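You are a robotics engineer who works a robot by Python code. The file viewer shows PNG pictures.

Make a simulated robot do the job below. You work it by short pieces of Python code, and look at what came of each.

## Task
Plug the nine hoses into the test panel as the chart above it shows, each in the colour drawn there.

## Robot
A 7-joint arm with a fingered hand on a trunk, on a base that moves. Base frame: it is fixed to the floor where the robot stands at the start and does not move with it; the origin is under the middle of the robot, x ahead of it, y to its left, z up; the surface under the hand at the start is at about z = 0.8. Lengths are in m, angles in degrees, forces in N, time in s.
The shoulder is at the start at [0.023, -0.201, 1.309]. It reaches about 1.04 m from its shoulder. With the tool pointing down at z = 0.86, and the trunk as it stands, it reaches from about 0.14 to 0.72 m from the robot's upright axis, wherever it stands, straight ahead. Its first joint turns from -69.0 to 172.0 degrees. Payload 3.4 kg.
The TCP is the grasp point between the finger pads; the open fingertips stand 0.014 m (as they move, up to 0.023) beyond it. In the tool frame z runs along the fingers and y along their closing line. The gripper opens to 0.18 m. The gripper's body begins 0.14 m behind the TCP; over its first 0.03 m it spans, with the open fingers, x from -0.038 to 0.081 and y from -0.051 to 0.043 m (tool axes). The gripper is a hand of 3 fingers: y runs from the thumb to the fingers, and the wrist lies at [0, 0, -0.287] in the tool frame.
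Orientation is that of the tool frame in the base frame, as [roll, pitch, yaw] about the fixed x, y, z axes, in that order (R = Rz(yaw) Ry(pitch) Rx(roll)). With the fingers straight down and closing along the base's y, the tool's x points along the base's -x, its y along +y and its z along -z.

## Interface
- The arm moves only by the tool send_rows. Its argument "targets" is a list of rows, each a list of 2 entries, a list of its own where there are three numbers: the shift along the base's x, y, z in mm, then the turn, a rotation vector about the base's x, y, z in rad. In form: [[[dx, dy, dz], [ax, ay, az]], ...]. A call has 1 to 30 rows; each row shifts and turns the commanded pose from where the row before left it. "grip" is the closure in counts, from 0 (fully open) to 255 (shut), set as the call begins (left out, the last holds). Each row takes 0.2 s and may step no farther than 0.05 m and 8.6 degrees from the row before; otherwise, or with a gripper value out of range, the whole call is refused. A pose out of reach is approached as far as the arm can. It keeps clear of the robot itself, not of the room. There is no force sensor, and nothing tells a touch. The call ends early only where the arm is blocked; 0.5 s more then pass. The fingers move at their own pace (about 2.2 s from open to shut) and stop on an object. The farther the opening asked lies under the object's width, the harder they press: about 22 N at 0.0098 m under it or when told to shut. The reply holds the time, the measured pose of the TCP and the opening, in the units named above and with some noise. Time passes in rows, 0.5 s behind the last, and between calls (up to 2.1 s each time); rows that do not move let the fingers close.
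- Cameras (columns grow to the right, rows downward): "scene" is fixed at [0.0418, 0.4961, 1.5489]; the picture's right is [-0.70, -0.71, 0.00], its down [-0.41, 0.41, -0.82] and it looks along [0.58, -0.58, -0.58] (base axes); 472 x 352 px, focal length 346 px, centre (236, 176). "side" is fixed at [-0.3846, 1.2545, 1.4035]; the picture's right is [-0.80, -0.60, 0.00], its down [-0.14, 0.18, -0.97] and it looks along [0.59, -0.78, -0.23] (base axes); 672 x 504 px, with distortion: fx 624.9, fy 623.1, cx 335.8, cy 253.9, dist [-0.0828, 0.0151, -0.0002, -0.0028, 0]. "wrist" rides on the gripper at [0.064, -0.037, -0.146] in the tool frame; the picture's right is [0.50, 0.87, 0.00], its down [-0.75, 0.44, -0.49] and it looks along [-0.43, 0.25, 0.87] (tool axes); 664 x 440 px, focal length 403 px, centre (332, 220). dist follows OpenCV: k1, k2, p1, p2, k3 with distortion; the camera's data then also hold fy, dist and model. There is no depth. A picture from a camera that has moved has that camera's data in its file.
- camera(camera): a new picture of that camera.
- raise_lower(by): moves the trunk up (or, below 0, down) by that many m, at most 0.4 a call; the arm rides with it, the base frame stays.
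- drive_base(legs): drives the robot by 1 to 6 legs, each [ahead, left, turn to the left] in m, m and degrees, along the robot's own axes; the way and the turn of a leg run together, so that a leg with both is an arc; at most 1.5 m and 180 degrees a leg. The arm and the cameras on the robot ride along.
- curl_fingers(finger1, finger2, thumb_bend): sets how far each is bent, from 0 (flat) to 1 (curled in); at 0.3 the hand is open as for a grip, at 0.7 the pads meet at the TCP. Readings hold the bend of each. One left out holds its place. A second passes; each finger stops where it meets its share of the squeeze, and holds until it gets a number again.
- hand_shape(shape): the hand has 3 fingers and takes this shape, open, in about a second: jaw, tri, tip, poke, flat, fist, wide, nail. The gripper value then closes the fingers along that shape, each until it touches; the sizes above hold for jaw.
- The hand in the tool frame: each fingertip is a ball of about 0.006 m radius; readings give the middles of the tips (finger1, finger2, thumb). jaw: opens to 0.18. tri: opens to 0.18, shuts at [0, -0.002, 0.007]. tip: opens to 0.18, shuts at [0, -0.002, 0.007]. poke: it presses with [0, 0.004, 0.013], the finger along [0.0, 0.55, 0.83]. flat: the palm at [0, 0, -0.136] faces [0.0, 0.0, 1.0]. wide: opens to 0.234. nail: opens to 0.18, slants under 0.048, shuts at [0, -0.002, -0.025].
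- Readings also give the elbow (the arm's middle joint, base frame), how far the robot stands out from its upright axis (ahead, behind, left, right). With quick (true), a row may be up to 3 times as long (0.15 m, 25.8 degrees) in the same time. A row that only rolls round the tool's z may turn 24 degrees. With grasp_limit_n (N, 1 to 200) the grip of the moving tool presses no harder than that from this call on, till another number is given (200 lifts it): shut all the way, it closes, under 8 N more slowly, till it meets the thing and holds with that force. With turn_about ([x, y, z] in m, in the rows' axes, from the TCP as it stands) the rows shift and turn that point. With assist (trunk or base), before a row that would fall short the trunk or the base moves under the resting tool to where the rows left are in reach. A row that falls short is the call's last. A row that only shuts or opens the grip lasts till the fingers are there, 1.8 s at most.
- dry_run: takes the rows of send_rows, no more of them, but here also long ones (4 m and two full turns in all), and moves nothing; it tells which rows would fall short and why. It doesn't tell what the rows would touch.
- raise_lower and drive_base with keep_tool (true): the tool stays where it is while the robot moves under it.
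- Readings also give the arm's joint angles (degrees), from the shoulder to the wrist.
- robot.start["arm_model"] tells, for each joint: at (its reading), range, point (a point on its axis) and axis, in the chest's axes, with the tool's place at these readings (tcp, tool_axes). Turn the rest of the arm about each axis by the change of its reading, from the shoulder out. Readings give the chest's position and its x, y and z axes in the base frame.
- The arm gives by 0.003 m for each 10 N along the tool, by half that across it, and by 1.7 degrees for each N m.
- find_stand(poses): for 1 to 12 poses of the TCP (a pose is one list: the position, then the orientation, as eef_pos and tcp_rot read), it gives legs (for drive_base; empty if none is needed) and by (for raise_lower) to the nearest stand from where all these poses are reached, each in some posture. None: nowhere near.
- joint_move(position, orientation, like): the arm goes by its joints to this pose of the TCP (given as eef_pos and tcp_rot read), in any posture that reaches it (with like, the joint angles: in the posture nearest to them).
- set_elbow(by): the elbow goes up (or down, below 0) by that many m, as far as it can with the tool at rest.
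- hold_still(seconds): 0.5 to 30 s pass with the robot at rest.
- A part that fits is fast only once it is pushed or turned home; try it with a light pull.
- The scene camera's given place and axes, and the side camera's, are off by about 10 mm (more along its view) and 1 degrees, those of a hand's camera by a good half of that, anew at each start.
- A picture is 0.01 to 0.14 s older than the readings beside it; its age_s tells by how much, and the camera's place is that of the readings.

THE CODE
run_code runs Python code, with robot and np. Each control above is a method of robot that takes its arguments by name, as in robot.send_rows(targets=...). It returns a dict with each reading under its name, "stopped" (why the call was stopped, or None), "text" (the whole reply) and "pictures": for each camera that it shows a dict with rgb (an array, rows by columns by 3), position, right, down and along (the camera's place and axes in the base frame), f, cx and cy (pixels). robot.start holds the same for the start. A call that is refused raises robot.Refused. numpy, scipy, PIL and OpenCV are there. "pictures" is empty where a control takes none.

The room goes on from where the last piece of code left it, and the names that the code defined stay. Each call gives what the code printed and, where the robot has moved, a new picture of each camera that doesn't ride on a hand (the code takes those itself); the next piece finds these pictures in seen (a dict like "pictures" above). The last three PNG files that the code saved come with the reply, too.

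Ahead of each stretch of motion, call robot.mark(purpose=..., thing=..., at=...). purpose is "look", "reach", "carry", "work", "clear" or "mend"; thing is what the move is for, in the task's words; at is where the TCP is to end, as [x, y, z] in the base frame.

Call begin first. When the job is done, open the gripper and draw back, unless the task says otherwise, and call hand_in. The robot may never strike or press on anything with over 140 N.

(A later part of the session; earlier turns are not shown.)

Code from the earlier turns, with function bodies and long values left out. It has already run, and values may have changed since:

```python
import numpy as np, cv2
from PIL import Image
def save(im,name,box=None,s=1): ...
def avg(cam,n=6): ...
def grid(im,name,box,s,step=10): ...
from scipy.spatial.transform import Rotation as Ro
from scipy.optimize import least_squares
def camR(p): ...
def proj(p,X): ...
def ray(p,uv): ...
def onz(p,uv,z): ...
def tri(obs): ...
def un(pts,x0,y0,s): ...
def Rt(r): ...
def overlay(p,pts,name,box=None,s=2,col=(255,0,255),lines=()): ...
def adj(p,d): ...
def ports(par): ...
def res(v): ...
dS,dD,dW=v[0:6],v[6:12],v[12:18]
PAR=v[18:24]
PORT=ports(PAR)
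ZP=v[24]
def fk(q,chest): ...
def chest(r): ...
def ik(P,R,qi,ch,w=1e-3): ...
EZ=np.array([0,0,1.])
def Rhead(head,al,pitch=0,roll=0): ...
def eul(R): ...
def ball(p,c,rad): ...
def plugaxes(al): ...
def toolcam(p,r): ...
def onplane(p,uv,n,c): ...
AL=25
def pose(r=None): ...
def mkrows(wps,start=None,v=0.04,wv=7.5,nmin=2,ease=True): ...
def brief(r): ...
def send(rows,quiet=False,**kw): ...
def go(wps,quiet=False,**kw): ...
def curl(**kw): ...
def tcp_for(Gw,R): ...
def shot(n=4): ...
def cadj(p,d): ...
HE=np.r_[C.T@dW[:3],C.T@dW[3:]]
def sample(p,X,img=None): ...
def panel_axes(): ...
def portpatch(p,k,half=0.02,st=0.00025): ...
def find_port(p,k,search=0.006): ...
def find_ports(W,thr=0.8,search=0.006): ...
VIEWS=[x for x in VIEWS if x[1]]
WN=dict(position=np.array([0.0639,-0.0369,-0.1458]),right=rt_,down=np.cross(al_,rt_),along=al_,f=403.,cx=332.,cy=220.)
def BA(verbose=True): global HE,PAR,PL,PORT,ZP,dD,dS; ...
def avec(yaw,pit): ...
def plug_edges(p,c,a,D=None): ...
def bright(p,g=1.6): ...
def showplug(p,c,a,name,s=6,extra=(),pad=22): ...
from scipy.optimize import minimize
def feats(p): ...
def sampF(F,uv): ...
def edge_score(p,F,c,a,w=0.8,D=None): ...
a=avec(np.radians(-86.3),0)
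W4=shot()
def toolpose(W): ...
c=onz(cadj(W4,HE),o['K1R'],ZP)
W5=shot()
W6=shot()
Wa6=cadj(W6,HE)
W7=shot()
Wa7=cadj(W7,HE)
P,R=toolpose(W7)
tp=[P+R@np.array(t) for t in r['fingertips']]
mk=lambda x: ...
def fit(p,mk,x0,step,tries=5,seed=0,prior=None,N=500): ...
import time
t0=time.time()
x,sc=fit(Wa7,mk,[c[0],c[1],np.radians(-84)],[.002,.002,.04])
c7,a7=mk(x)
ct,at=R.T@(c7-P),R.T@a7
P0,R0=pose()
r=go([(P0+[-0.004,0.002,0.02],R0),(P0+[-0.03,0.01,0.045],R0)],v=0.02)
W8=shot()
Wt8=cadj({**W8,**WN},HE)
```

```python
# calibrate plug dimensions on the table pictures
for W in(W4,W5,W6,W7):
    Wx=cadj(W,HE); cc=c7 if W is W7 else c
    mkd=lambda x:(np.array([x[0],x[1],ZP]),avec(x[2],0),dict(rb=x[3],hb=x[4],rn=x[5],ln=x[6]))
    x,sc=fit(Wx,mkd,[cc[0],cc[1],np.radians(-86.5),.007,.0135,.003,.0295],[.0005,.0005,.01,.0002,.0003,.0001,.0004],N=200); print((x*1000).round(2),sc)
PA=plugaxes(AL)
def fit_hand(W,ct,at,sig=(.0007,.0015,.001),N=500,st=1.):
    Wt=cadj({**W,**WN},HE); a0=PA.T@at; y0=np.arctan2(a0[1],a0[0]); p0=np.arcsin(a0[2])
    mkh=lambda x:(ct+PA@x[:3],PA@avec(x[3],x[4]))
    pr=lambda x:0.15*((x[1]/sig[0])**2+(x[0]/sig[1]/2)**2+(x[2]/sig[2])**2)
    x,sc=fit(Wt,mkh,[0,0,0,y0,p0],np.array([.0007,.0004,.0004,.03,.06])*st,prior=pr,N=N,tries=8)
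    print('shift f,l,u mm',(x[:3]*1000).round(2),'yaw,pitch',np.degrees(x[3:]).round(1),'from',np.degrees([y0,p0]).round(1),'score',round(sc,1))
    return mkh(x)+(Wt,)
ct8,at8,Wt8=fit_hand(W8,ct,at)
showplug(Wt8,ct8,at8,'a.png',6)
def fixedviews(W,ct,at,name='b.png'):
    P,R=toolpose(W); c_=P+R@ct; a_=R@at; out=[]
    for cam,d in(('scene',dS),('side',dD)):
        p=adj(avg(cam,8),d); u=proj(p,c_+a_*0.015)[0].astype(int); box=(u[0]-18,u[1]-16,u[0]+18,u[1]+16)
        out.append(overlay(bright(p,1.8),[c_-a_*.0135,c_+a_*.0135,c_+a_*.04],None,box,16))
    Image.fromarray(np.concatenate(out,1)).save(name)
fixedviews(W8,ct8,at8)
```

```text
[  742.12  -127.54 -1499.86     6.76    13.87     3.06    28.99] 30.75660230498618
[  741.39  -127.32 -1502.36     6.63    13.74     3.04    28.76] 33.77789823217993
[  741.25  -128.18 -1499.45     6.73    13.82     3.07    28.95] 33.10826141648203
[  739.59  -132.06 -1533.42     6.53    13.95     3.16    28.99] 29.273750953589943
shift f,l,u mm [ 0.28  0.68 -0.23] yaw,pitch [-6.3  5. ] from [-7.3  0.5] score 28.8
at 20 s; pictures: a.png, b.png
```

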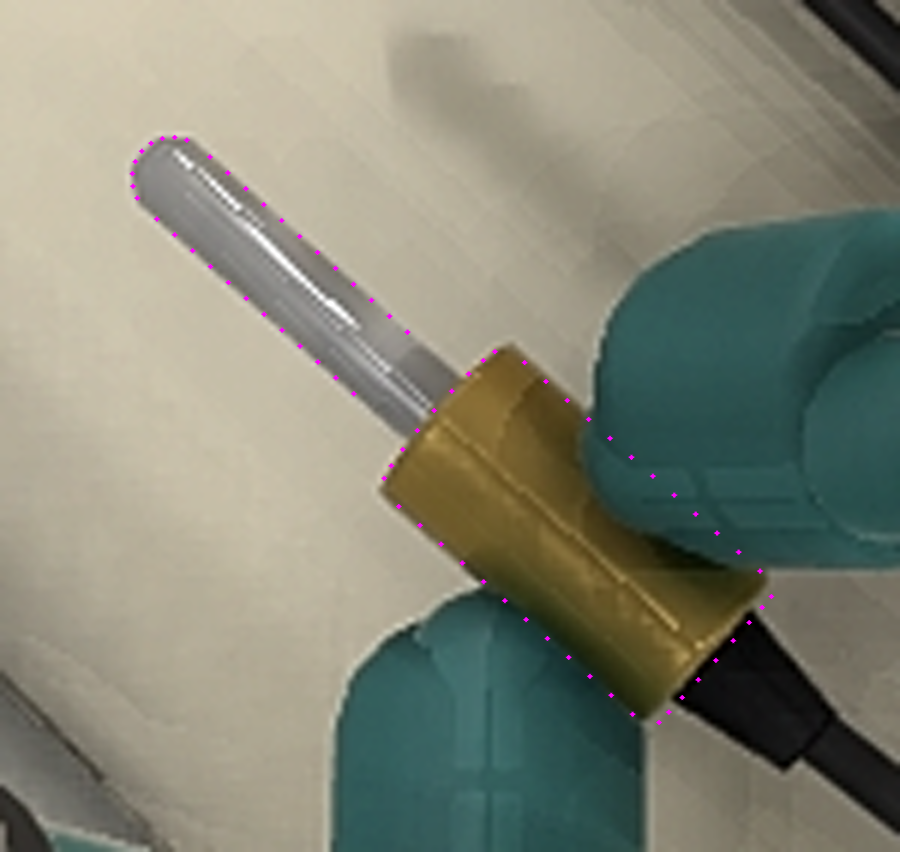

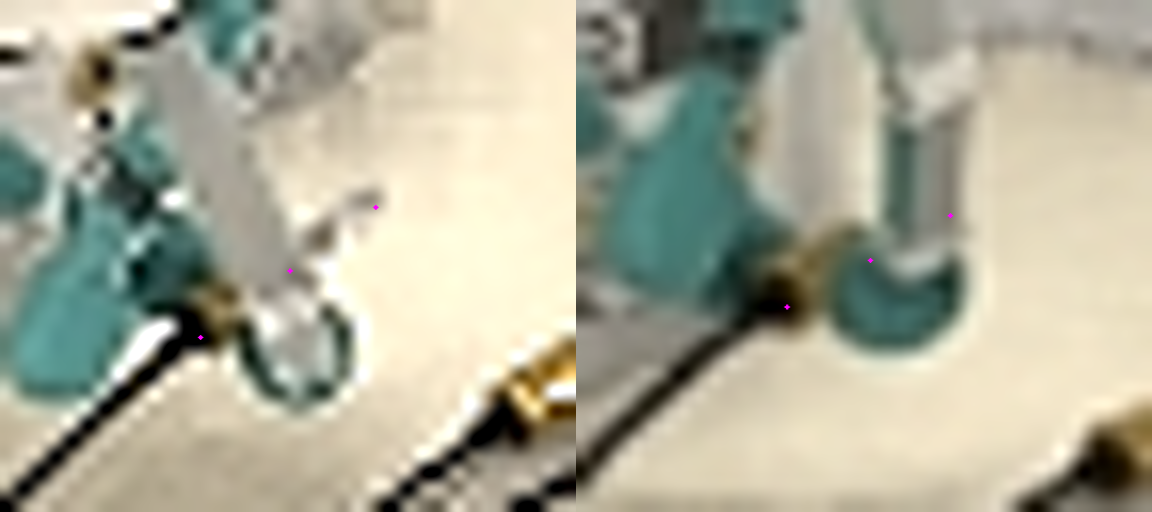

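```python
DIM=dict(rb=0.0067,hb=0.0138,rn=0.00306,ln=0.029); LT=DIM['hb']+DIM['ln']
ct8,at8,Wt8=fit_hand(W8,ct,at)
def insert_pose(k,ct,at,gap,off=(0,0),dpitch=0,dyaw=0):
    n,e=panel_axes()
    up=PA[:,2]; l=np.cross([0,0,0],at)
    lt=np.array([-1.,0,0]); lt-=at*(at@lt); lt/=np.linalg.norm(lt)
    Mt=np.array([at,lt,np.cross(at,lt)]).T; Mw=np.array([n,e,EZ]).T
    Mw=Mw@Ro.from_euler('ZY',[dyaw,-dpitch],degrees=True).as_matrix()
    R=Mw@Mt.T
    tip=PORT[k]-n*gap+e*off[0]+EZ*off[1]
    return tip-R@(ct+at*LT),R
Pi,Ri=insert_pose('B6',ct8,at8,0.012); print(Pi,eul(Ri))
P0,R0=pose()
rows=mkrows([(Pi+[-0.025,-0.01,0.01],Ro.from_rotvec([0,0,-0.15]).as_matrix()@Ri),(Pi,Ri)],v=0.02)
print(len(rows),robot.dry_run(targets=rows)['text'])
r=send(rows); print((pose()[0]-Pi)*1000)
W9=shot(); ct9,at9,Wt9=fit_hand(W9,ct8,at8)
o=find_ports(W9); print(list(o),{k:(o[k]-proj(cadj(W9,HE),PORT[k])[0]).round(1).tolist() for k in o})
showplug(Wt9,ct9,at9,'a.png',5,pad=50); save(bright(W9)['rgb'],'b.png',s=1.5); fixedviews(W9,ct9,at9,'c.png')
```

```text
shift f,l,u mm [ 0.42  0.61 -0.83] yaw,pitch [-6.3  6.3] from [-7.3  0.5] score 28.3
[ 0.74322705 -0.06703749  0.85407126] [-161.32619022    0.          -81.82965317]
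14 every row is in reach
fingertips at the last pose, as now bent (base frame): [[0.743, -0.08, 0.846], [0.742, -0.058, 0.847], [0.682, -0.075, 0.873]]
t 23.2 pos [0.7445, -0.0666, 0.8516] rot [-161.4, 0.3, -81.6] stopped None 
  tips [[0.0132, 0.0051, 0.0066], [-0.0086, 0.0036, 0.0071], [0.0004, 0.0527, -0.0378]] [0.67, 0.69, 1.0] 
  q [88.5, 39.3, -115.6, 69.6, -90.5, 46.9, 25.5] elbow [0.387, -0.255, 1.2885]
[ 1.27294647  0.43749333 -2.47126491]
shift f,l,u mm [ 0.43  0.72 -1.17] yaw,pitch [-10.5  10.2] from [-6.3  6.3] score 24.9
['T4', 'T5', 'T6', 'B3', 'B4', 'B5', 'B6'] {'T4': [1.3, 3.6], 'T5': [1.0, 4.4], 'T6': [0.7, 5.4], 'B3': [0.0, 2.4], 'B4': [-0.1, 2.5], 'B5': [-0.5, 2.8], 'B6': [-1.0, 3.2]}
at 23 s; pictures: scene, side, a.png, b.png, c.png
```

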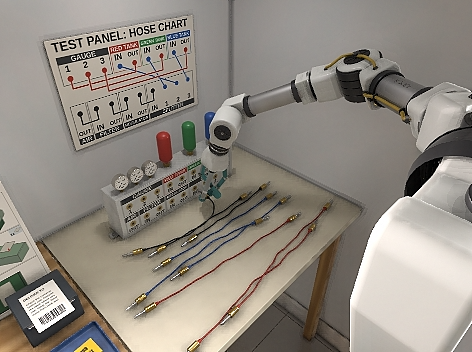

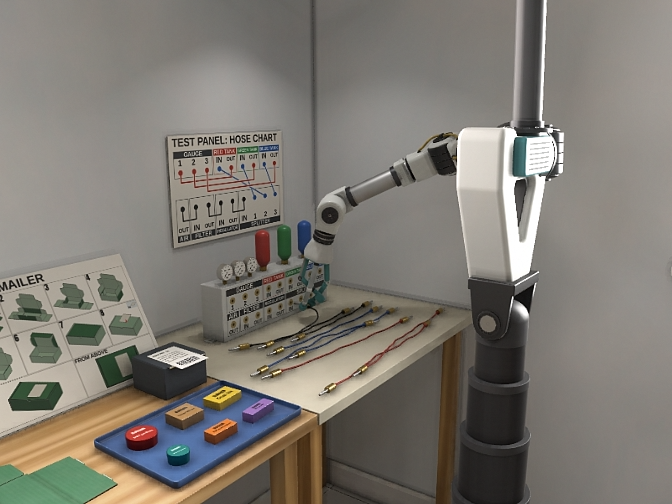

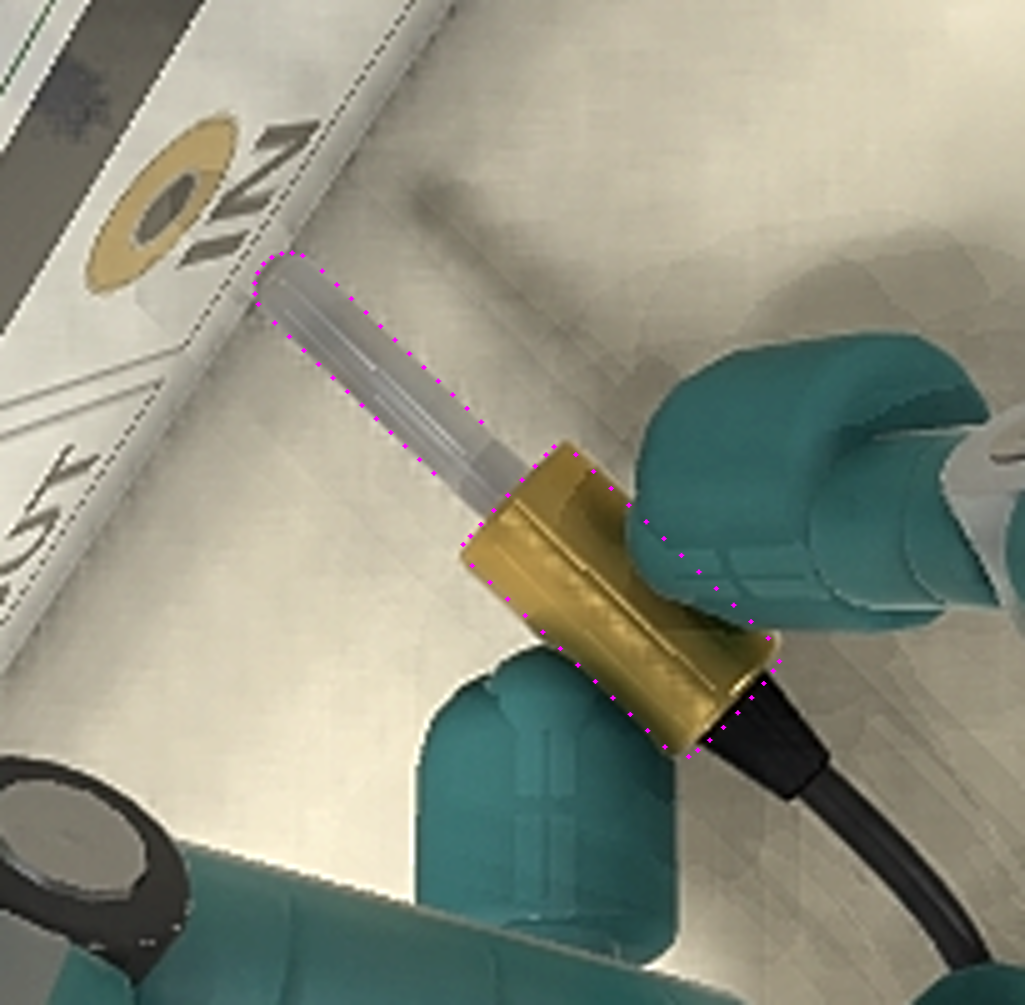

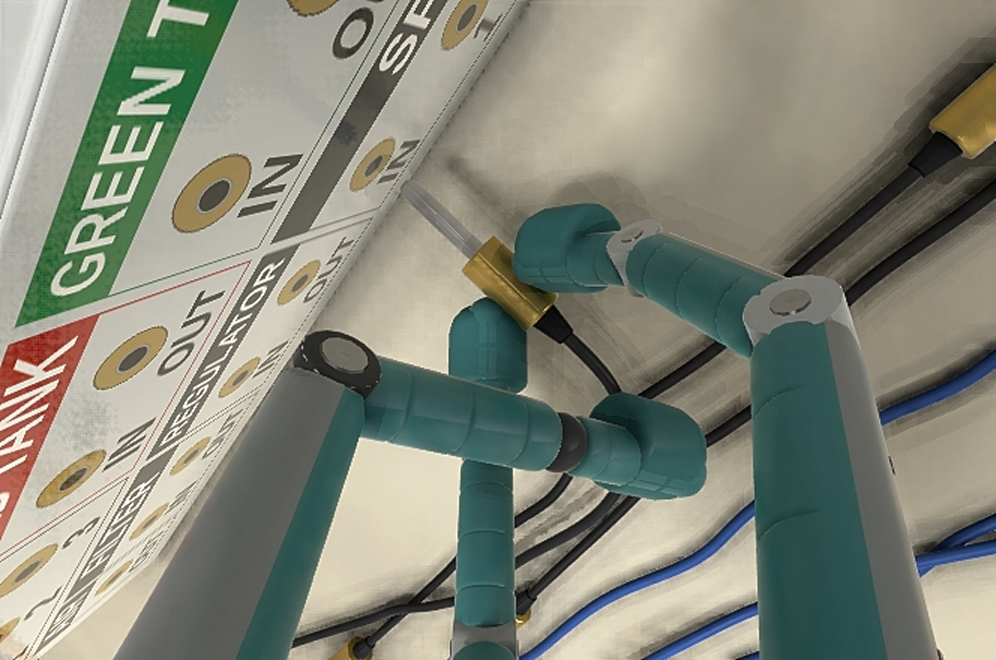

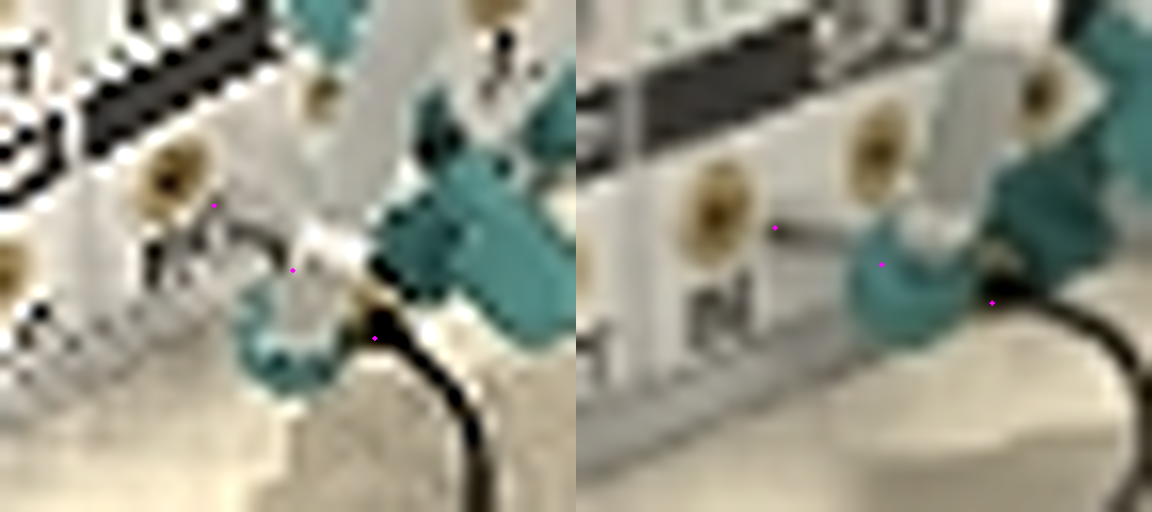

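```python
VIEWS.append((W9,o)); o8=find_ports(W8); VIEWS.append((W8,o8)); o5=find_ports(W5); VIEWS.append((W5,o5)); print(list(o8),list(o5)); BA()
print({k:(o[k]-proj(cadj(W9,HE),PORT[k])[0]).round(1).tolist() for k in o})
for W in(W4,W5,W6,W7):
    Wx=cadj(W,HE); cc=c7 if W is W7 else c
    x,sc=fit(Wx,mkd,[cc[0],cc[1],np.radians(-86.5),.0067,.0138,.003,.029],[.0005,.0005,.01,.0002,.0003,.0001,.0004],N=200); print((x*1000).round(2),sc)
P,R=toolpose(W7); ct=R.T@(mkd(x)[0]-P); at=R.T@mkd(x)[1]; print(ct,at)
```

```text
['T8', 'T9', 'B5', 'B9'] ['T8', 'B7', 'B9']
cost 58.3 334 
HE [ 0.0018 -0.0003 -0.0046 -0.0012 -0.0036 -0.0117] [0.0004 0.0004 0.0011 0.0008 0.001  0.0011] 
PAR [ 0.796  -0.0189  0.8409  0.0339  0.048   0.0659  0.8076] [0.0005 0.0004 0.0012 0.0014 0.0001 0.0001 0.0013] 
S [ 0.0008 -0.0046  0.0015 -0.0046  0.0074  0.0017] D [ 0.0071  0.0063 -0.008  -0.005  -0.0057  0.0017]
[[ 0.6 -0.1  0.3  0.   0.5  0.6]
 [ 0.4 -0.3  0.3  0.2  0.2  0. ]
 [ 0.2 -0.4  0.1 -0.9  1.   2.9]
 [-1.3  1.4 -0.2  0.1 -2.3 -2.5]
 [-0.1  0.1 -1.1  0.1 -0.2 -0.4]]
{'T4': [-0.8, 1.7], 'T5': [-1.2, 1.7], 'T6': [-1.6, 1.3], 'B3': [-0.8, 0.9], 'B4': [-0.9, 0.7], 'B5': [-1.3, 0.6], 'B6': [-1.7, 0.2]}
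[  741.94  -127.27 -1508.28     6.53    13.92     3.05    29.13] 30.673542927655372
[  741.04  -127.08 -1501.8      6.68    13.78     3.08    28.86] 33.82180007220047
[  740.89  -127.92 -1499.34     6.76    13.87     3.08    29.07] 33.10579098252812
[  738.81  -131.79 -1525.6      6.47    13.92     3.04    28.99] 28.94735812577904
[0.00307133 0.00401973 0.01169463] [ 0.13026827 -0.90242083  0.41069067]
at 23 s; pictures: none, as the robot has not moved
```

```python
W9=shot(12)
save(np.concatenate([bright(W7,1.8)['rgb'][110:235,255:385],bright(W9,1.9)['rgb'][110:235,255:385]],1),'a.png',s=5.5)
def pnp(W,o=None):
    o=o or find_ports(W); ks=list(o)
    if not ks: return cadj(W,HE),o
    X=np.array([PORT[k] for k in ks]); u=np.array([o[k] for k in ks])
    f=lambda d:np.r_[((proj(cadj(W,HE+d),X)-u)/0.25).ravel(),d/np.r_[[.0008]*3,[.0015]*3]]
    d=least_squares(f,np.zeros(6),x_scale=.001,loss='soft_l1',f_scale=2).x
    return cadj(W,HE+d),o
def tool_from_cam(p):
    c0=cadj(WN,HE); R=camR(p)@camR(c0).T; return p['position']-R@c0['position'],R
Wp,_=pnp(W9); P,R=tool_from_cam(Wp); print(P,toolpose(W9)[0],pose()[0])
Wt=cadj({**W9,**WN},HE); F=feats(Wt)
cands=[]
for du in(-.002,0,.002,.004):
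    mkh=lambda x:(ct+PA@np.array([x[0],x[1],du]),PA@avec(x[2],x[3]))
    x,sc=fit(Wt,mkh,[0,0,-.15,.1],[.0007,.0007,.03,.06],N=300); c_,a_=mkh(x); aw=R@a_; tip=P+R@(c_+a_*LT)
    print(du,(x[:2]*1000).round(1),np.degrees(x[2:]).round(1),round(sc,2),'world pitch',np.degrees(np.arcsin(aw[2])).round(1),'tip-port',((tip-PORT['B6'])*1000).round(1)); cands.append((P+R@c_,aw))
out=[]
for cam,d in(('scene',dS),('side',dD)):
    p=adj(avg(cam,16),d); u=proj(p,cands[1][0]+cands[1][1]*0.012)[0].astype(int); box=(u[0]-16,u[1]-13,u[0]+16,u[1]+13)
    out.append(overlay(bright(p,1.6),[PORT['B6']]+[c_+a_*t for c_,a_ in cands for t in(-.026,.04)],None,box,22))
Image.fromarray(np.concatenate(out,1)).save('b.png')
```

```text
[ 0.74433133 -0.06588982  0.85202406] [ 0.74454899 -0.06555352  0.8522333 ] [ 0.7445 -0.0666  0.8516]
-0.002 [0.7 1.3] [-10.7  10.8] 25.78 world pitch 4.4 tip-port [-10.   -2.5  -0. ]
0 [0.1 0.4] [-9.7  8.7] 24.42 world pitch 2.3 tip-port [-10.2  -2.6   0.5]
0.002 [ 0.8 -0.2] [-15.7  20.2] 22.87 world pitch 13.9 tip-port [-10.7  -7.2  10.9]
0.004 [ 0.5 -1.5] [-15.9  22.9] 21.56 world pitch 16.6 tip-port [-11.1  -8.5  14.9]
at 23 s; pictures: a.png, b.png
```

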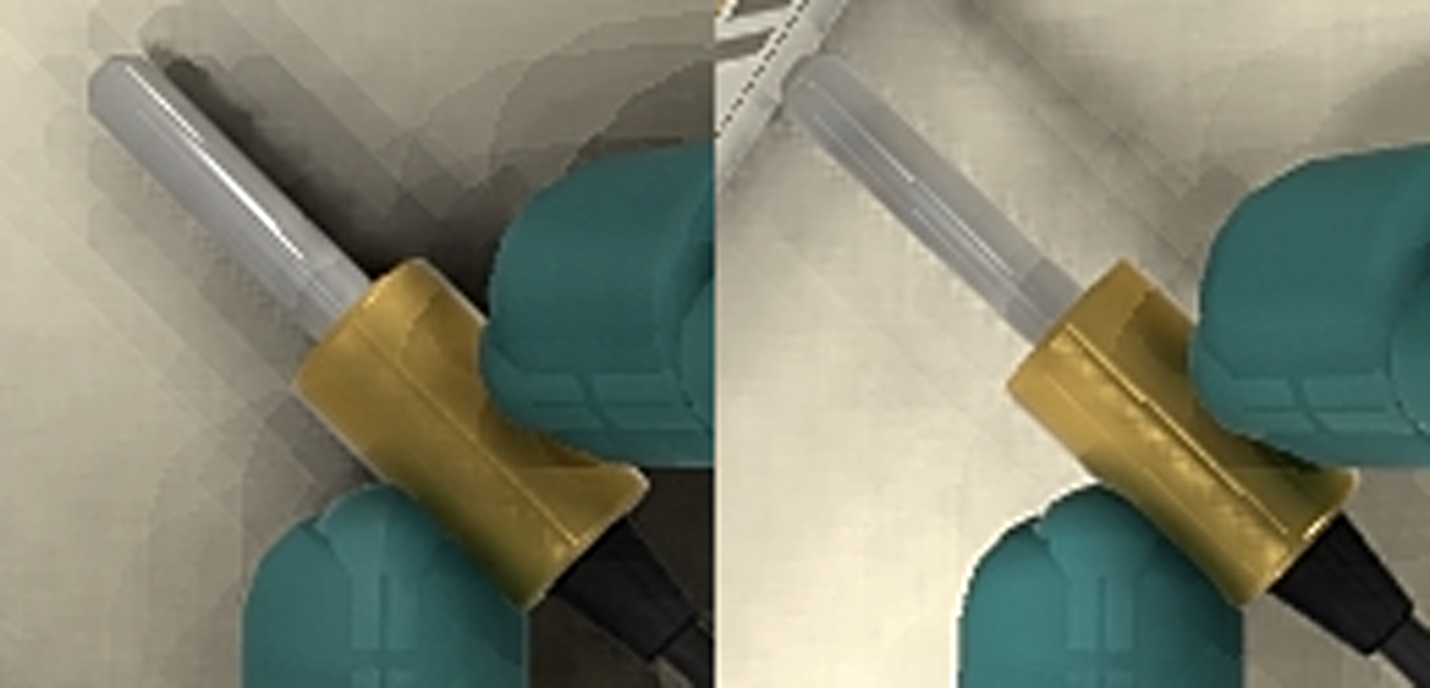

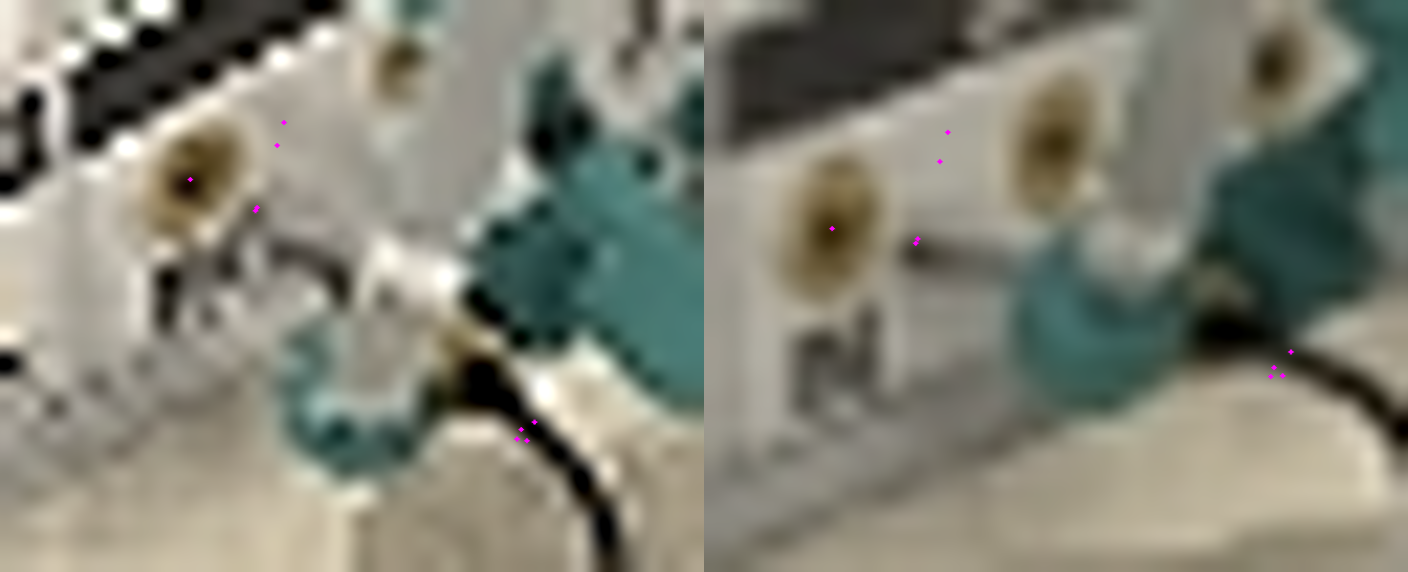

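```python
c_,a_=cands[1]; ct9,at9=R.T@(c_-P),R.T@a_
robot.mark(purpose='work',thing='black hose',at=[0.783,-0.066,0.85])
w1=insert_pose('B6',ct9,at9,0.004,dpitch=2.3); w2=insert_pose('B6',ct9,at9,-0.008,dpitch=2.3)
rows=mkrows([w1],start=(P,R),v=0.004,wv=2,ease=False)+mkrows([w2],start=w1,v=0.004,ease=False)
print(rows); r=send(rows)
def check(k,ct,at,name='a.png',fixed=True,du=0.0003):
    W=shot(6); Wp,o=pnp(W); P,R=tool_from_cam(Wp); n,e=panel_axes()
    c2,a2,Wt=fit_hand(W,ct,at,sig=(.001,.003,du))
    cw=P+R@c2; aw=R@a2; tip=cw+aw*LT-PORT[k]; cc=cw-PORT[k]
    print('ports',list(o),'\n tip n,e,z',np.round([tip@n*1e3,tip@e*1e3,tip[2]*1e3],1),'barrel front gap %.1f centre e,z %.1f %.1f'%(-(cc@n+DIM['hb'])*1e3,cc@e*1e3,cc[2]*1e3),'yaw %.1f pitch %.1f'%(np.degrees(np.arcsin(aw@e)),np.degrees(np.arcsin(aw[2]))))
    A=showplug(Wp,cw,aw,None,4,extra=[PORT[k]],pad=25)
    if fixed:
        p=adj(avg('side',8),dD); u=proj(p,cw+aw*0.012)[0].astype(int); box=(u[0]-16,u[1]-13,u[0]+16,u[1]+13)
        B=overlay(bright(p,1.6),[PORT[k],cw-aw*.026,cw+aw*.04],None,box,20); h=max(A.shape[0],B.shape[0])
        A=np.concatenate([np.pad(I,((0,h-I.shape[0]),(0,0),(0,0))) for I in(A,B)],1)
    Image.fromarray(A).save(name)
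    return dict(W=W,Wp=Wp,P=P,R=R,ct=c2,at=a2,o=o)
m=check('B6',ct9,at9)
```

```text
[[[3.02, 0.06, -0.24], [-0.00572, 0.00022, 0.02911]], [[3.02, 0.06, -0.24], [-0.00572, 0.00022, 0.02911]], [[4.0, 0.14, 0.0], [0.0, 0.0, 0.0]], [[4.0, 0.14, 0.0], [0.0, 0.0, 0.0]], [[4.0, 0.14, 0.0], [0.0, 0.0, 0.0]]]
t 24.5 pos [0.7619, -0.0659, 0.8527] rot [-161.6, -0.3, -78.4] stopped None 
  tips [[0.0132, 0.0051, 0.0066], [-0.0086, 0.0036, 0.0071], [0.0004, 0.0527, -0.0378]] [0.67, 0.69, 1.0] 
  q [87.1, 37.5, -114.0, 64.6, -87.5, 47.7, 17.8] elbow [0.3959, -0.2449, 1.28]
shift f,l,u mm [ 0.6  -0.53 -0.03] yaw,pitch [-13.3  17.2] from [-9.7  8.7] score 25.5
ports ['T3', 'T4', 'T5', 'T6', 'B5', 'B7'] 
 tip n,e,z [ 7.5 -2.5  7.7] barrel front gap 20.6 centre e,z -0.2 -0.4 yaw -3.1 pitch 10.9
at 25 s; pictures: scene, side, a.png
```

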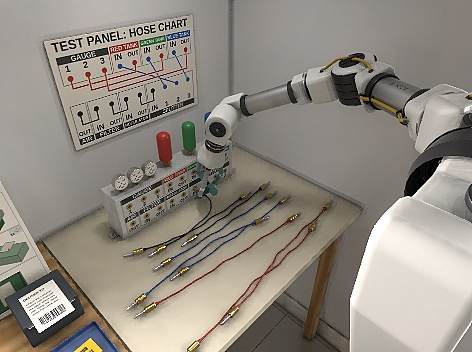

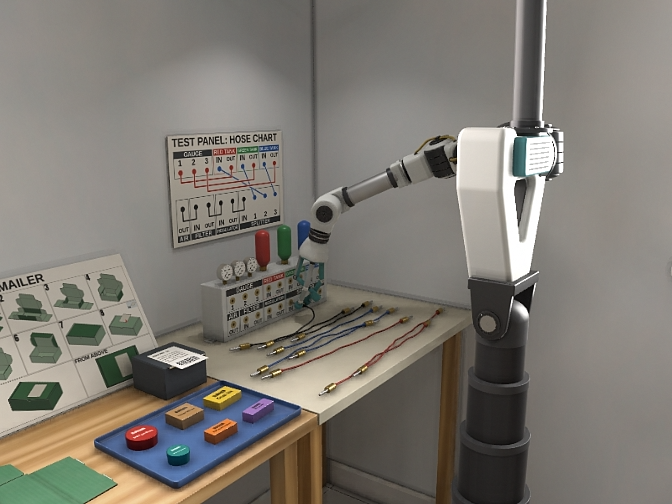

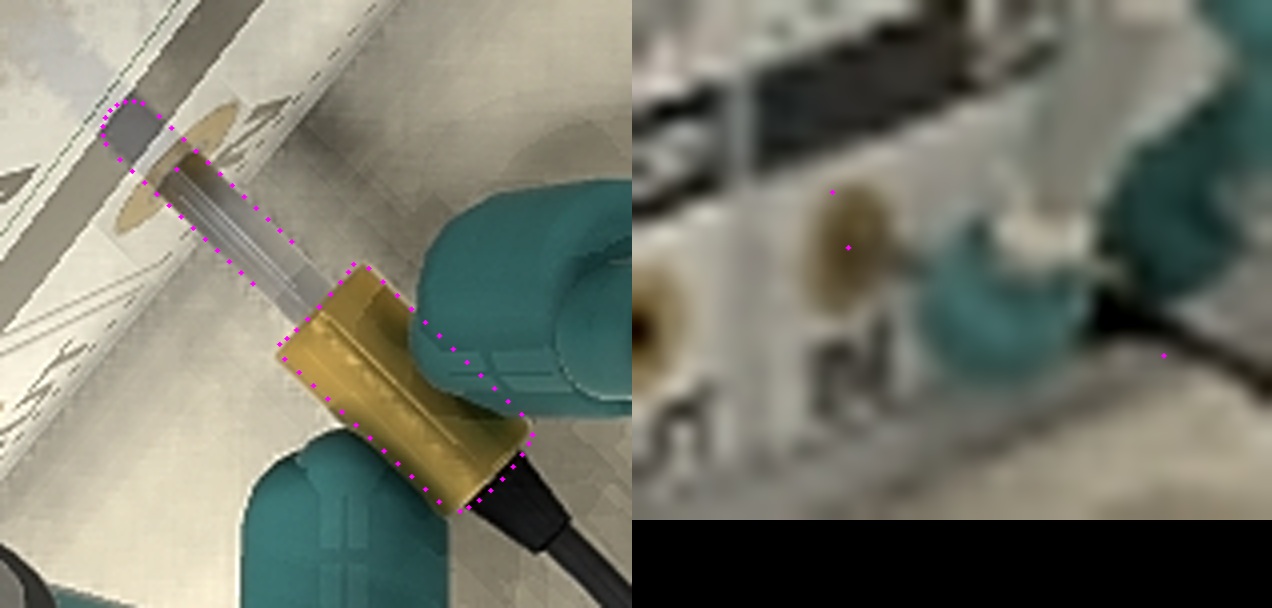

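```python
CLIP=[None]
_es=edge_score
def edge_score(p,F,c,a,w=0.8,D=None):
    X,uv,nn,tag=plug_edges(p,c,a,D)
    fi=sampF(F,uv-nn*w); fo=sampF(F,uv+nn*w); d=fi-fo
    brass=np.isin(tag,['b','f','r'])
    sb=np.tanh(d[:,1]/0.2)*(fi[:,2]<0.03)*np.where(fo[:,2]>0.05,0.3,1)
    sn=np.tanh(np.sqrt((d[:,0]/0.6)**2+(d[:,1]/0.08)**2))*(fi[:,2]<0.04)*(fi[:,1]<0.1)*np.where(d[:,1]>0.02,0.4,1)
    s=np.where(brass,sb,sn)
    if CLIP[0] is not None: s=s*(brass|((X-CLIP[0][0])@CLIP[0][1]<-0.003))
    return s.sum()
def check_in(k,gap0,name='a.png',ct=None):
    W=shot(6); Wp,o=pnp(W); P,R=tool_from_cam(Wp); n,e=panel_axes()
    CLIP[0]=(PORT[k],n)
    def mk(x):
        a=avec(PAR[3]+x[1],x[2]); return PORT[k]+e*x[3]-a*(x[0]+DIM['hb']),a
    x,sc=fit(Wp,mk,[gap0,0,0,0],[.0015,.02,.015,.0003],prior=lambda x:0.15*((x[2]/.02)**2+(x[3]/.0005)**2),N=400); CLIP[0]=None
    cw,aw=mk(x); c2,a2=R.T@(cw-P),R.T@aw
    print('ports',list(o),'gap %.1f yaw %.1f pitch %.1f e %.1f score %.1f'%(x[0]*1e3,np.degrees(x[1]),np.degrees(x[2]),x[3]*1e3,sc),'centre in hand f,l,u',(PA.T@c2*1e3).round(1),'' if ct is None else ('slip',(PA.T@(c2-ct)*1e3).round(1)))
    showplug(Wp,cw,aw,name,4,extra=[PORT[k]],pad=25)
    return dict(W=W,Wp=Wp,P=P,R=R,ct=c2,at=a2,o=o,gap=x[0])
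def push_pose(k,ct,R,gap,tilt=0):
    n,e=panel_axes(); R2=Ro.from_rotvec(-e*np.radians(tilt)).as_matrix()@R
    return PORT[k]-n*(gap+DIM['hb'])-R2@ct,R2
P,R=m['P'],m['R']
w1=push_pose('B6',ct9,R,0.008,10); w2=push_pose('B6',ct9,R,-0.001,10)
print('tool z',R[:,2].round(3),w1[1][:,2].round(3))
rows=mkrows([w1],start=(P,R),v=0.004,wv=2.5,ease=False)+mkrows([w2],start=w1,v=0.003,ease=False)
r=send(rows); m=check_in('B6',0.002,ct=ct9); print((m['P']-w2[0])*1e3)
```

```text
tool z [ 0.311  0.058 -0.949] [ 0.471  0.064 -0.88 ]
t 26.6 pos [0.7823, -0.0658, 0.8544] rot [-151.4, -2.2, -78.7] stopped None 
  tips [[0.0073, 0.0016, 0.0054], [-0.0048, 0.0022, 0.0059], [0.0004, 0.0527, -0.0378]] [0.7, 0.7, 1.0] 
  q [87.9, 39.2, -116.0, 70.1, -99.7, 37.9, 29.1] elbow [0.3884, -0.2576, 1.2851]
ports ['T3', 'T4', 'T5', 'T6', 'T7', 'B7'] gap 18.7 yaw 0.6 pitch 0.5 e 0.1 score 13.1 centre in hand f,l,u [-17.9   0.4 -12.5] ('slip', array([-19.2,   3. ,  -0.2]))
[-0.33707015  0.01083997  1.13876282]
at 27 s; pictures: scene, side, a.png
```

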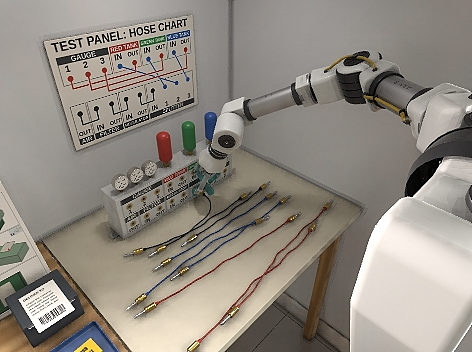

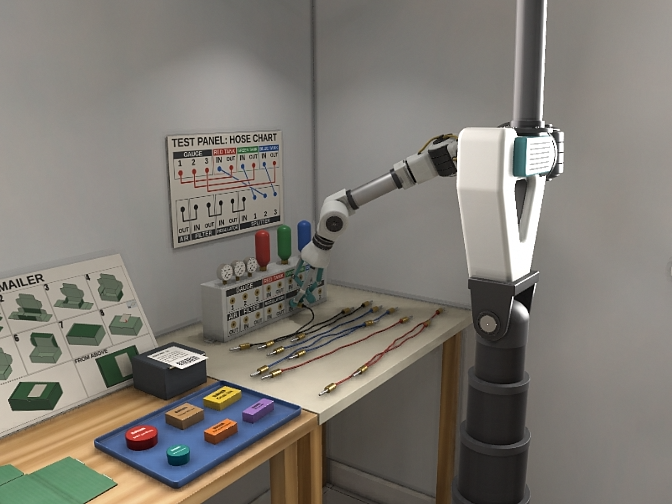

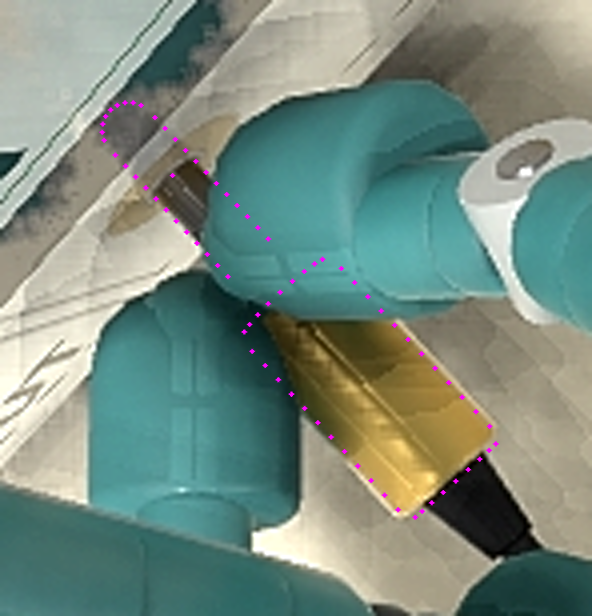

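```python
robot.mark(purpose='mend',thing='black hose',at=[0.763,-0.066,0.85])
curl(finger1=0.64,finger2=0.64)
Gc=np.array([0,0.0045,0.007]); n,e=panel_axes()
P,R=m['P'],m['R']; R2=Rhead(np.degrees(PAR[3]),30)
tgt=(PORT['B6']-n*(m['gap']+DIM['hb']+0.0035)-R2@Gc,R2)
r=send(mkrows([tgt],start=(P,R),v=0.008,wv=3))
m=check_in('B6',m['gap']); print((m['P']-tgt[0])*1e3)
```

```text
curl [[0.0168, 0.0103, 0.006], [-0.0189, 0.0105, 0.0064], [0.0004, 0.0527, -0.0378]] [0.64, 0.64, 1.0] [0.7815, -0.0653, 0.853]
t 29.0 pos [0.7624, -0.0694, 0.8478] rot [-149.9, 0.1, -87.9] stopped None 
  tips [[0.0168, 0.0098, 0.007], [-0.017, 0.0098, 0.0069], [0.0004, 0.0527, -0.0378]] [0.64, 0.64, 1.0] 
  q [89.3, 40.2, -118.3, 76.4, -109.8, 38.5, 50.0] elbow [0.3838, -0.2629, 1.2933]
ports ['T3', 'T4', 'T5', 'T6', 'B6', 'B7'] gap 19.7 yaw -0.0 pitch -0.5 e -0.1 score 23.0 centre in hand f,l,u [ 2.   0.6 -6.8] 
[-0.45681441 -0.79192868 -1.43097991]
at 29 s; pictures: scene, side, a.png
```

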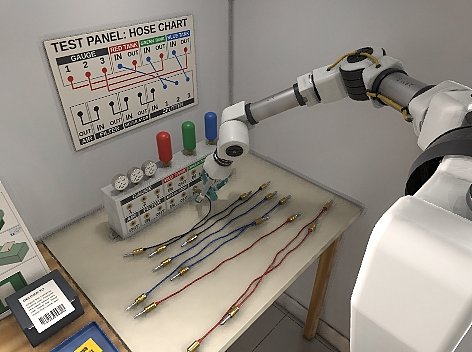

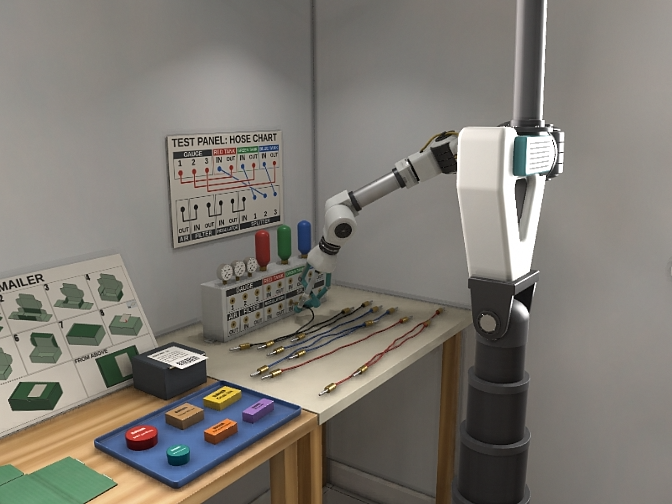

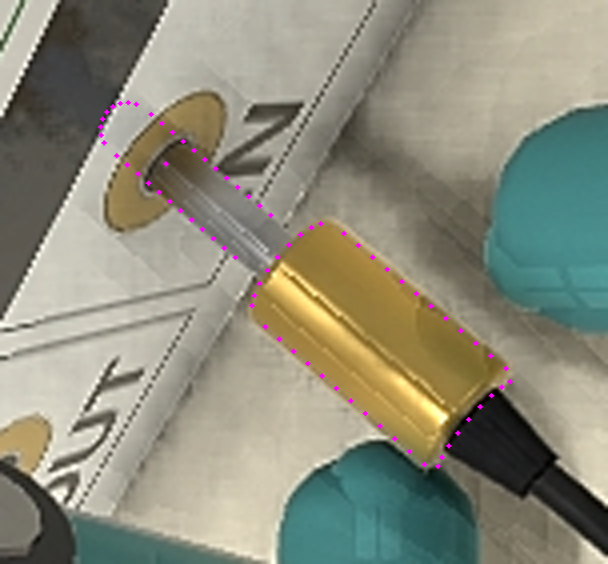

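```python
curl(finger1=0.74,finger2=0.74)
m=check_in('B6',m['gap'],'a.png'); ct0=m['ct']; P0=m['P']
robot.mark(purpose='work',thing='black hose',at=[0.783,-0.068,0.85])
for i in range(2):
    r=send([[(n*3).tolist(),[0,0,0]]],quiet=True); print(r['fingertips'][:2])
    m=check_in('B6',m['gap']-0.001,'b.png' if i==0 else 'c.png',ct=ct0); print('hand moved',((m['P']-P0)*1e3).round(1))
```

```text
curl [[0.0093, 0.0026, 0.0051], [-0.0123, 0.0039, 0.0049], [0.0004, 0.0527, -0.0378]] [0.69, 0.68, 1.0] [0.7601, -0.0696, 0.8477]
ports ['T3', 'T4', 'T5', 'T6', 'B6', 'B7'] gap 18.1 yaw -1.1 pitch -0.1 e -0.1 score 20.2 centre in hand f,l,u [ 4.8  1.2 -6.3] 
[[0.0094, 0.0038, 0.0044], [-0.0112, 0.0051, 0.0048]]
ports ['T3', 'T4', 'T5', 'T6', 'B6', 'B7'] gap 17.6 yaw -1.5 pitch 0.9 e -0.1 score 19.9 centre in hand f,l,u [ 3.8  1.6 -6.8] ('slip', array([-1. ,  0.4, -0.5]))
hand moved [ 1.5 -0.1  0.1]
[[0.0094, 0.0038, 0.0044], [-0.0114, 0.0052, 0.0056]]
ports ['T4', 'T5', 'T6', 'B6', 'B7'] gap 14.1 yaw -1.1 pitch 1.3 e -0.1 score 18.8 centre in hand f,l,u [ 3.4  1.5 -6.4] ('slip', array([-1.4,  0.3, -0.2]))
hand moved [ 5.5 -0.3 -0.4]
at 31 s; pictures: scene, side, a.png, b.png, c.png
```

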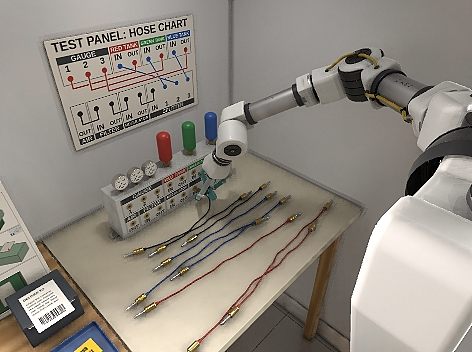

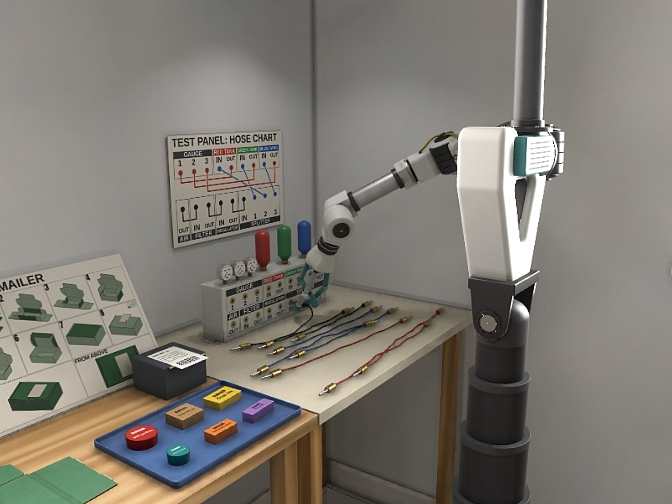

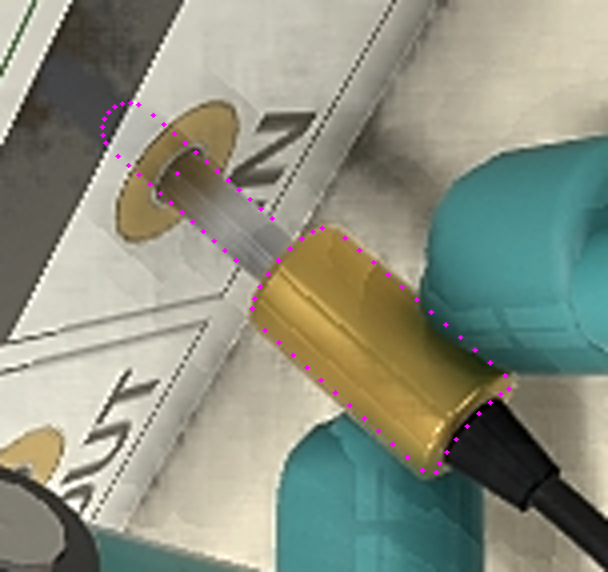

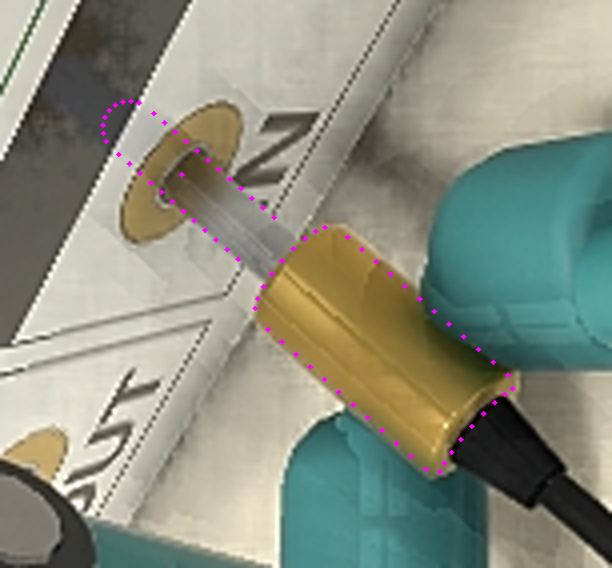

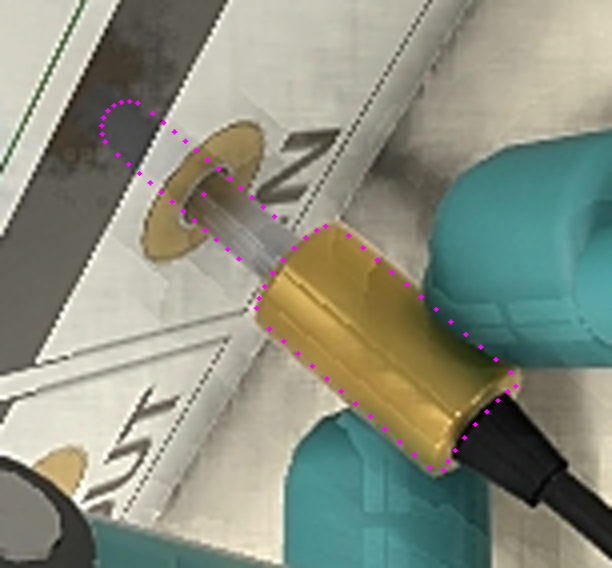

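```python
for i,(nr,g) in enumerate(((3,0.005),(2,0.0))):
    r=send([[(n*3).tolist(),[0,0,0]]]*nr,quiet=True); print(r['fingertips'])
    m=check_in('B6',g,'b.png' if i==0 else 'c.png',ct=ct0); print('hand moved',((m['P']-P0)*1e3).round(1))
    if abs(m['gap']-g)>0.003: break
```

```text
[[0.0096, 0.0073, 0.0051], [-0.0114, 0.0075, 0.0064], [0.0004, 0.0527, -0.0378]]
ports ['T4', 'T5', 'T6', 'T7', 'B6', 'B7'] gap 10.9 yaw -0.5 pitch -0.4 e -0.1 score 17.3 centre in hand f,l,u [ 0.7  0.3 -6. ] ('slip', array([-4.1, -0.9,  0.3]))
hand moved [11.3  0.9  0.2]
at 32 s; pictures: scene, side, b.png
```

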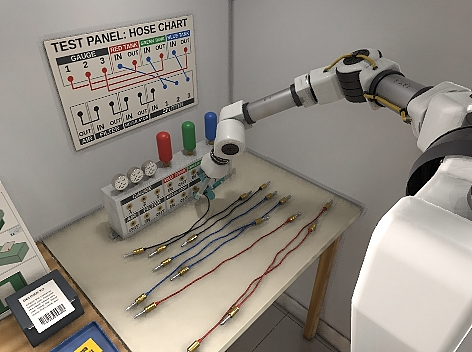

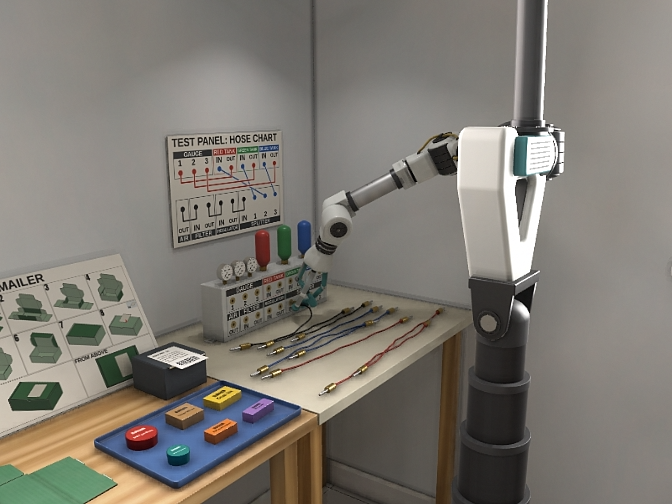

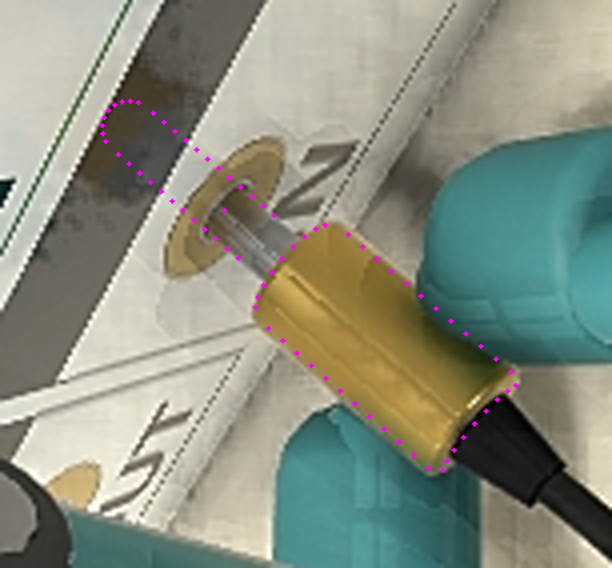

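```python
r=send([[(n*3).tolist(),[0,0,0]]],quiet=True); print(r['fingertips'],r['tcp_rot'])
m=check_in('B6',0.008,'c.png',ct=ct0); print('hand moved',((m['P']-P0)*1e3).round(1))
```

```text
[[0.0099, 0.0069, 0.0049], [-0.0106, 0.0084, 0.0059], [0.0004, 0.0527, -0.0378]] [-150.4, 0.0, -87.9]
ports ['T4', 'T5', 'T6', 'T7', 'B6', 'B7'] gap 10.8 yaw -0.3 pitch -0.9 e -0.1 score 17.5 centre in hand f,l,u [-3.1  0.4 -4.7] ('slip', array([-7.9, -0.7,  1.6]))
hand moved [15.2  0.8 -0.5]
at 33 s; pictures: scene, side, c.png
```

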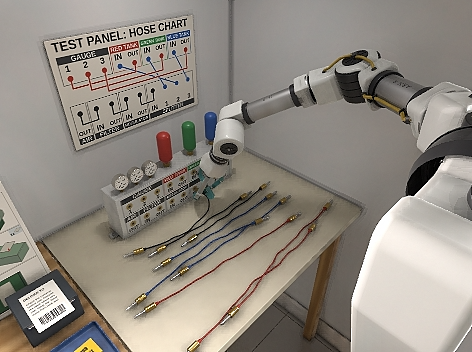

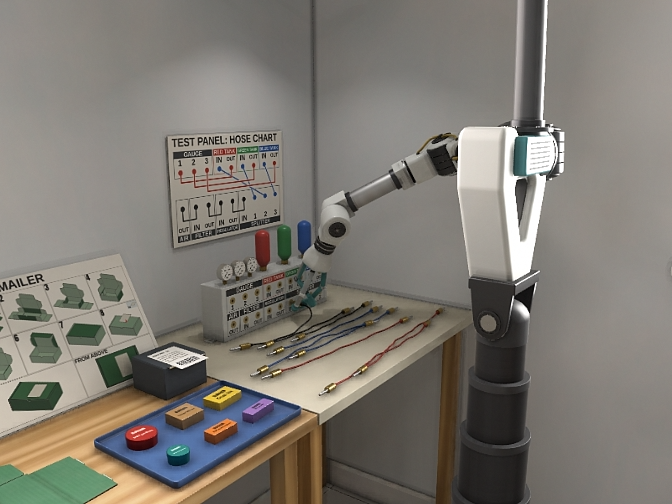

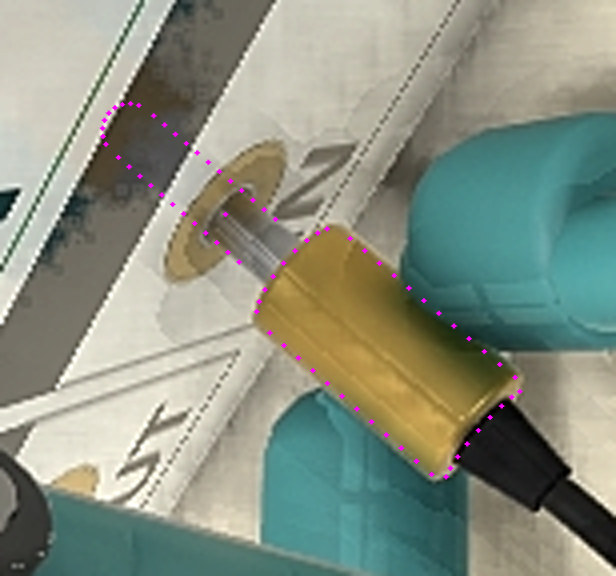

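```python
curl(finger1=0.645,finger2=0.645)
m=check_in('B6',0.0108,'a.png')
tgt=(PORT['B6']-n*(m['gap']+2*DIM['hb']+0.0075)-R2@Gc,R2)
r=send(mkrows([tgt],start=(m['P'],m['R']),v=0.01,wv=3))
curl(finger1=0.71,finger2=0.71)
m=check_in('B6',m['gap'],'b.png'); print((m['P']-tgt[0])*1e3); P0=m['P']
```

```text
curl [[0.0176, 0.0094, 0.0066], [-0.018, 0.0099, 0.007], [0.0004, 0.0527, -0.0378]] [0.64, 0.64, 1.0] [0.7817, -0.0674, 0.849]
ports ['T6', 'T7', 'B6', 'B7'] gap 11.0 yaw 0.1 pitch -0.1 e 0.1 score 19.5 centre in hand f,l,u [-8.3 -0.2 -7.5] 
t 35.1 pos [0.7519, -0.0696, 0.8484] rot [-149.9, 0.1, -88.4] stopped None 
  tips [[0.0176, 0.0094, 0.0066], [-0.0167, 0.01, 0.0072], [0.0004, 0.0527, -0.0378]] [0.64, 0.64, 1.0] 
  q [89.4, 41.3, -117.9, 79.0, -112.2, 39.5, 52.8] elbow [0.3804, -0.2712, 1.294]
curl [[0.0078, 0.0023, 0.0075], [-0.0067, 0.0024, 0.0072], [0.0004, 0.0527, -0.0378]] [0.7, 0.7, 1.0] [0.7495, -0.07, 0.8486]
ports ['T3', 'T4', 'T5', 'T6', 'B6', 'B7'] gap 10.3 yaw 0.6 pitch -1.1 e 0.0 score 18.2 centre in hand f,l,u [23.7 -0.3 -8. ] 
[-2.72379288  0.06631365 -1.87755077]
at 36 s; pictures: scene, side, a.png, b.png
```

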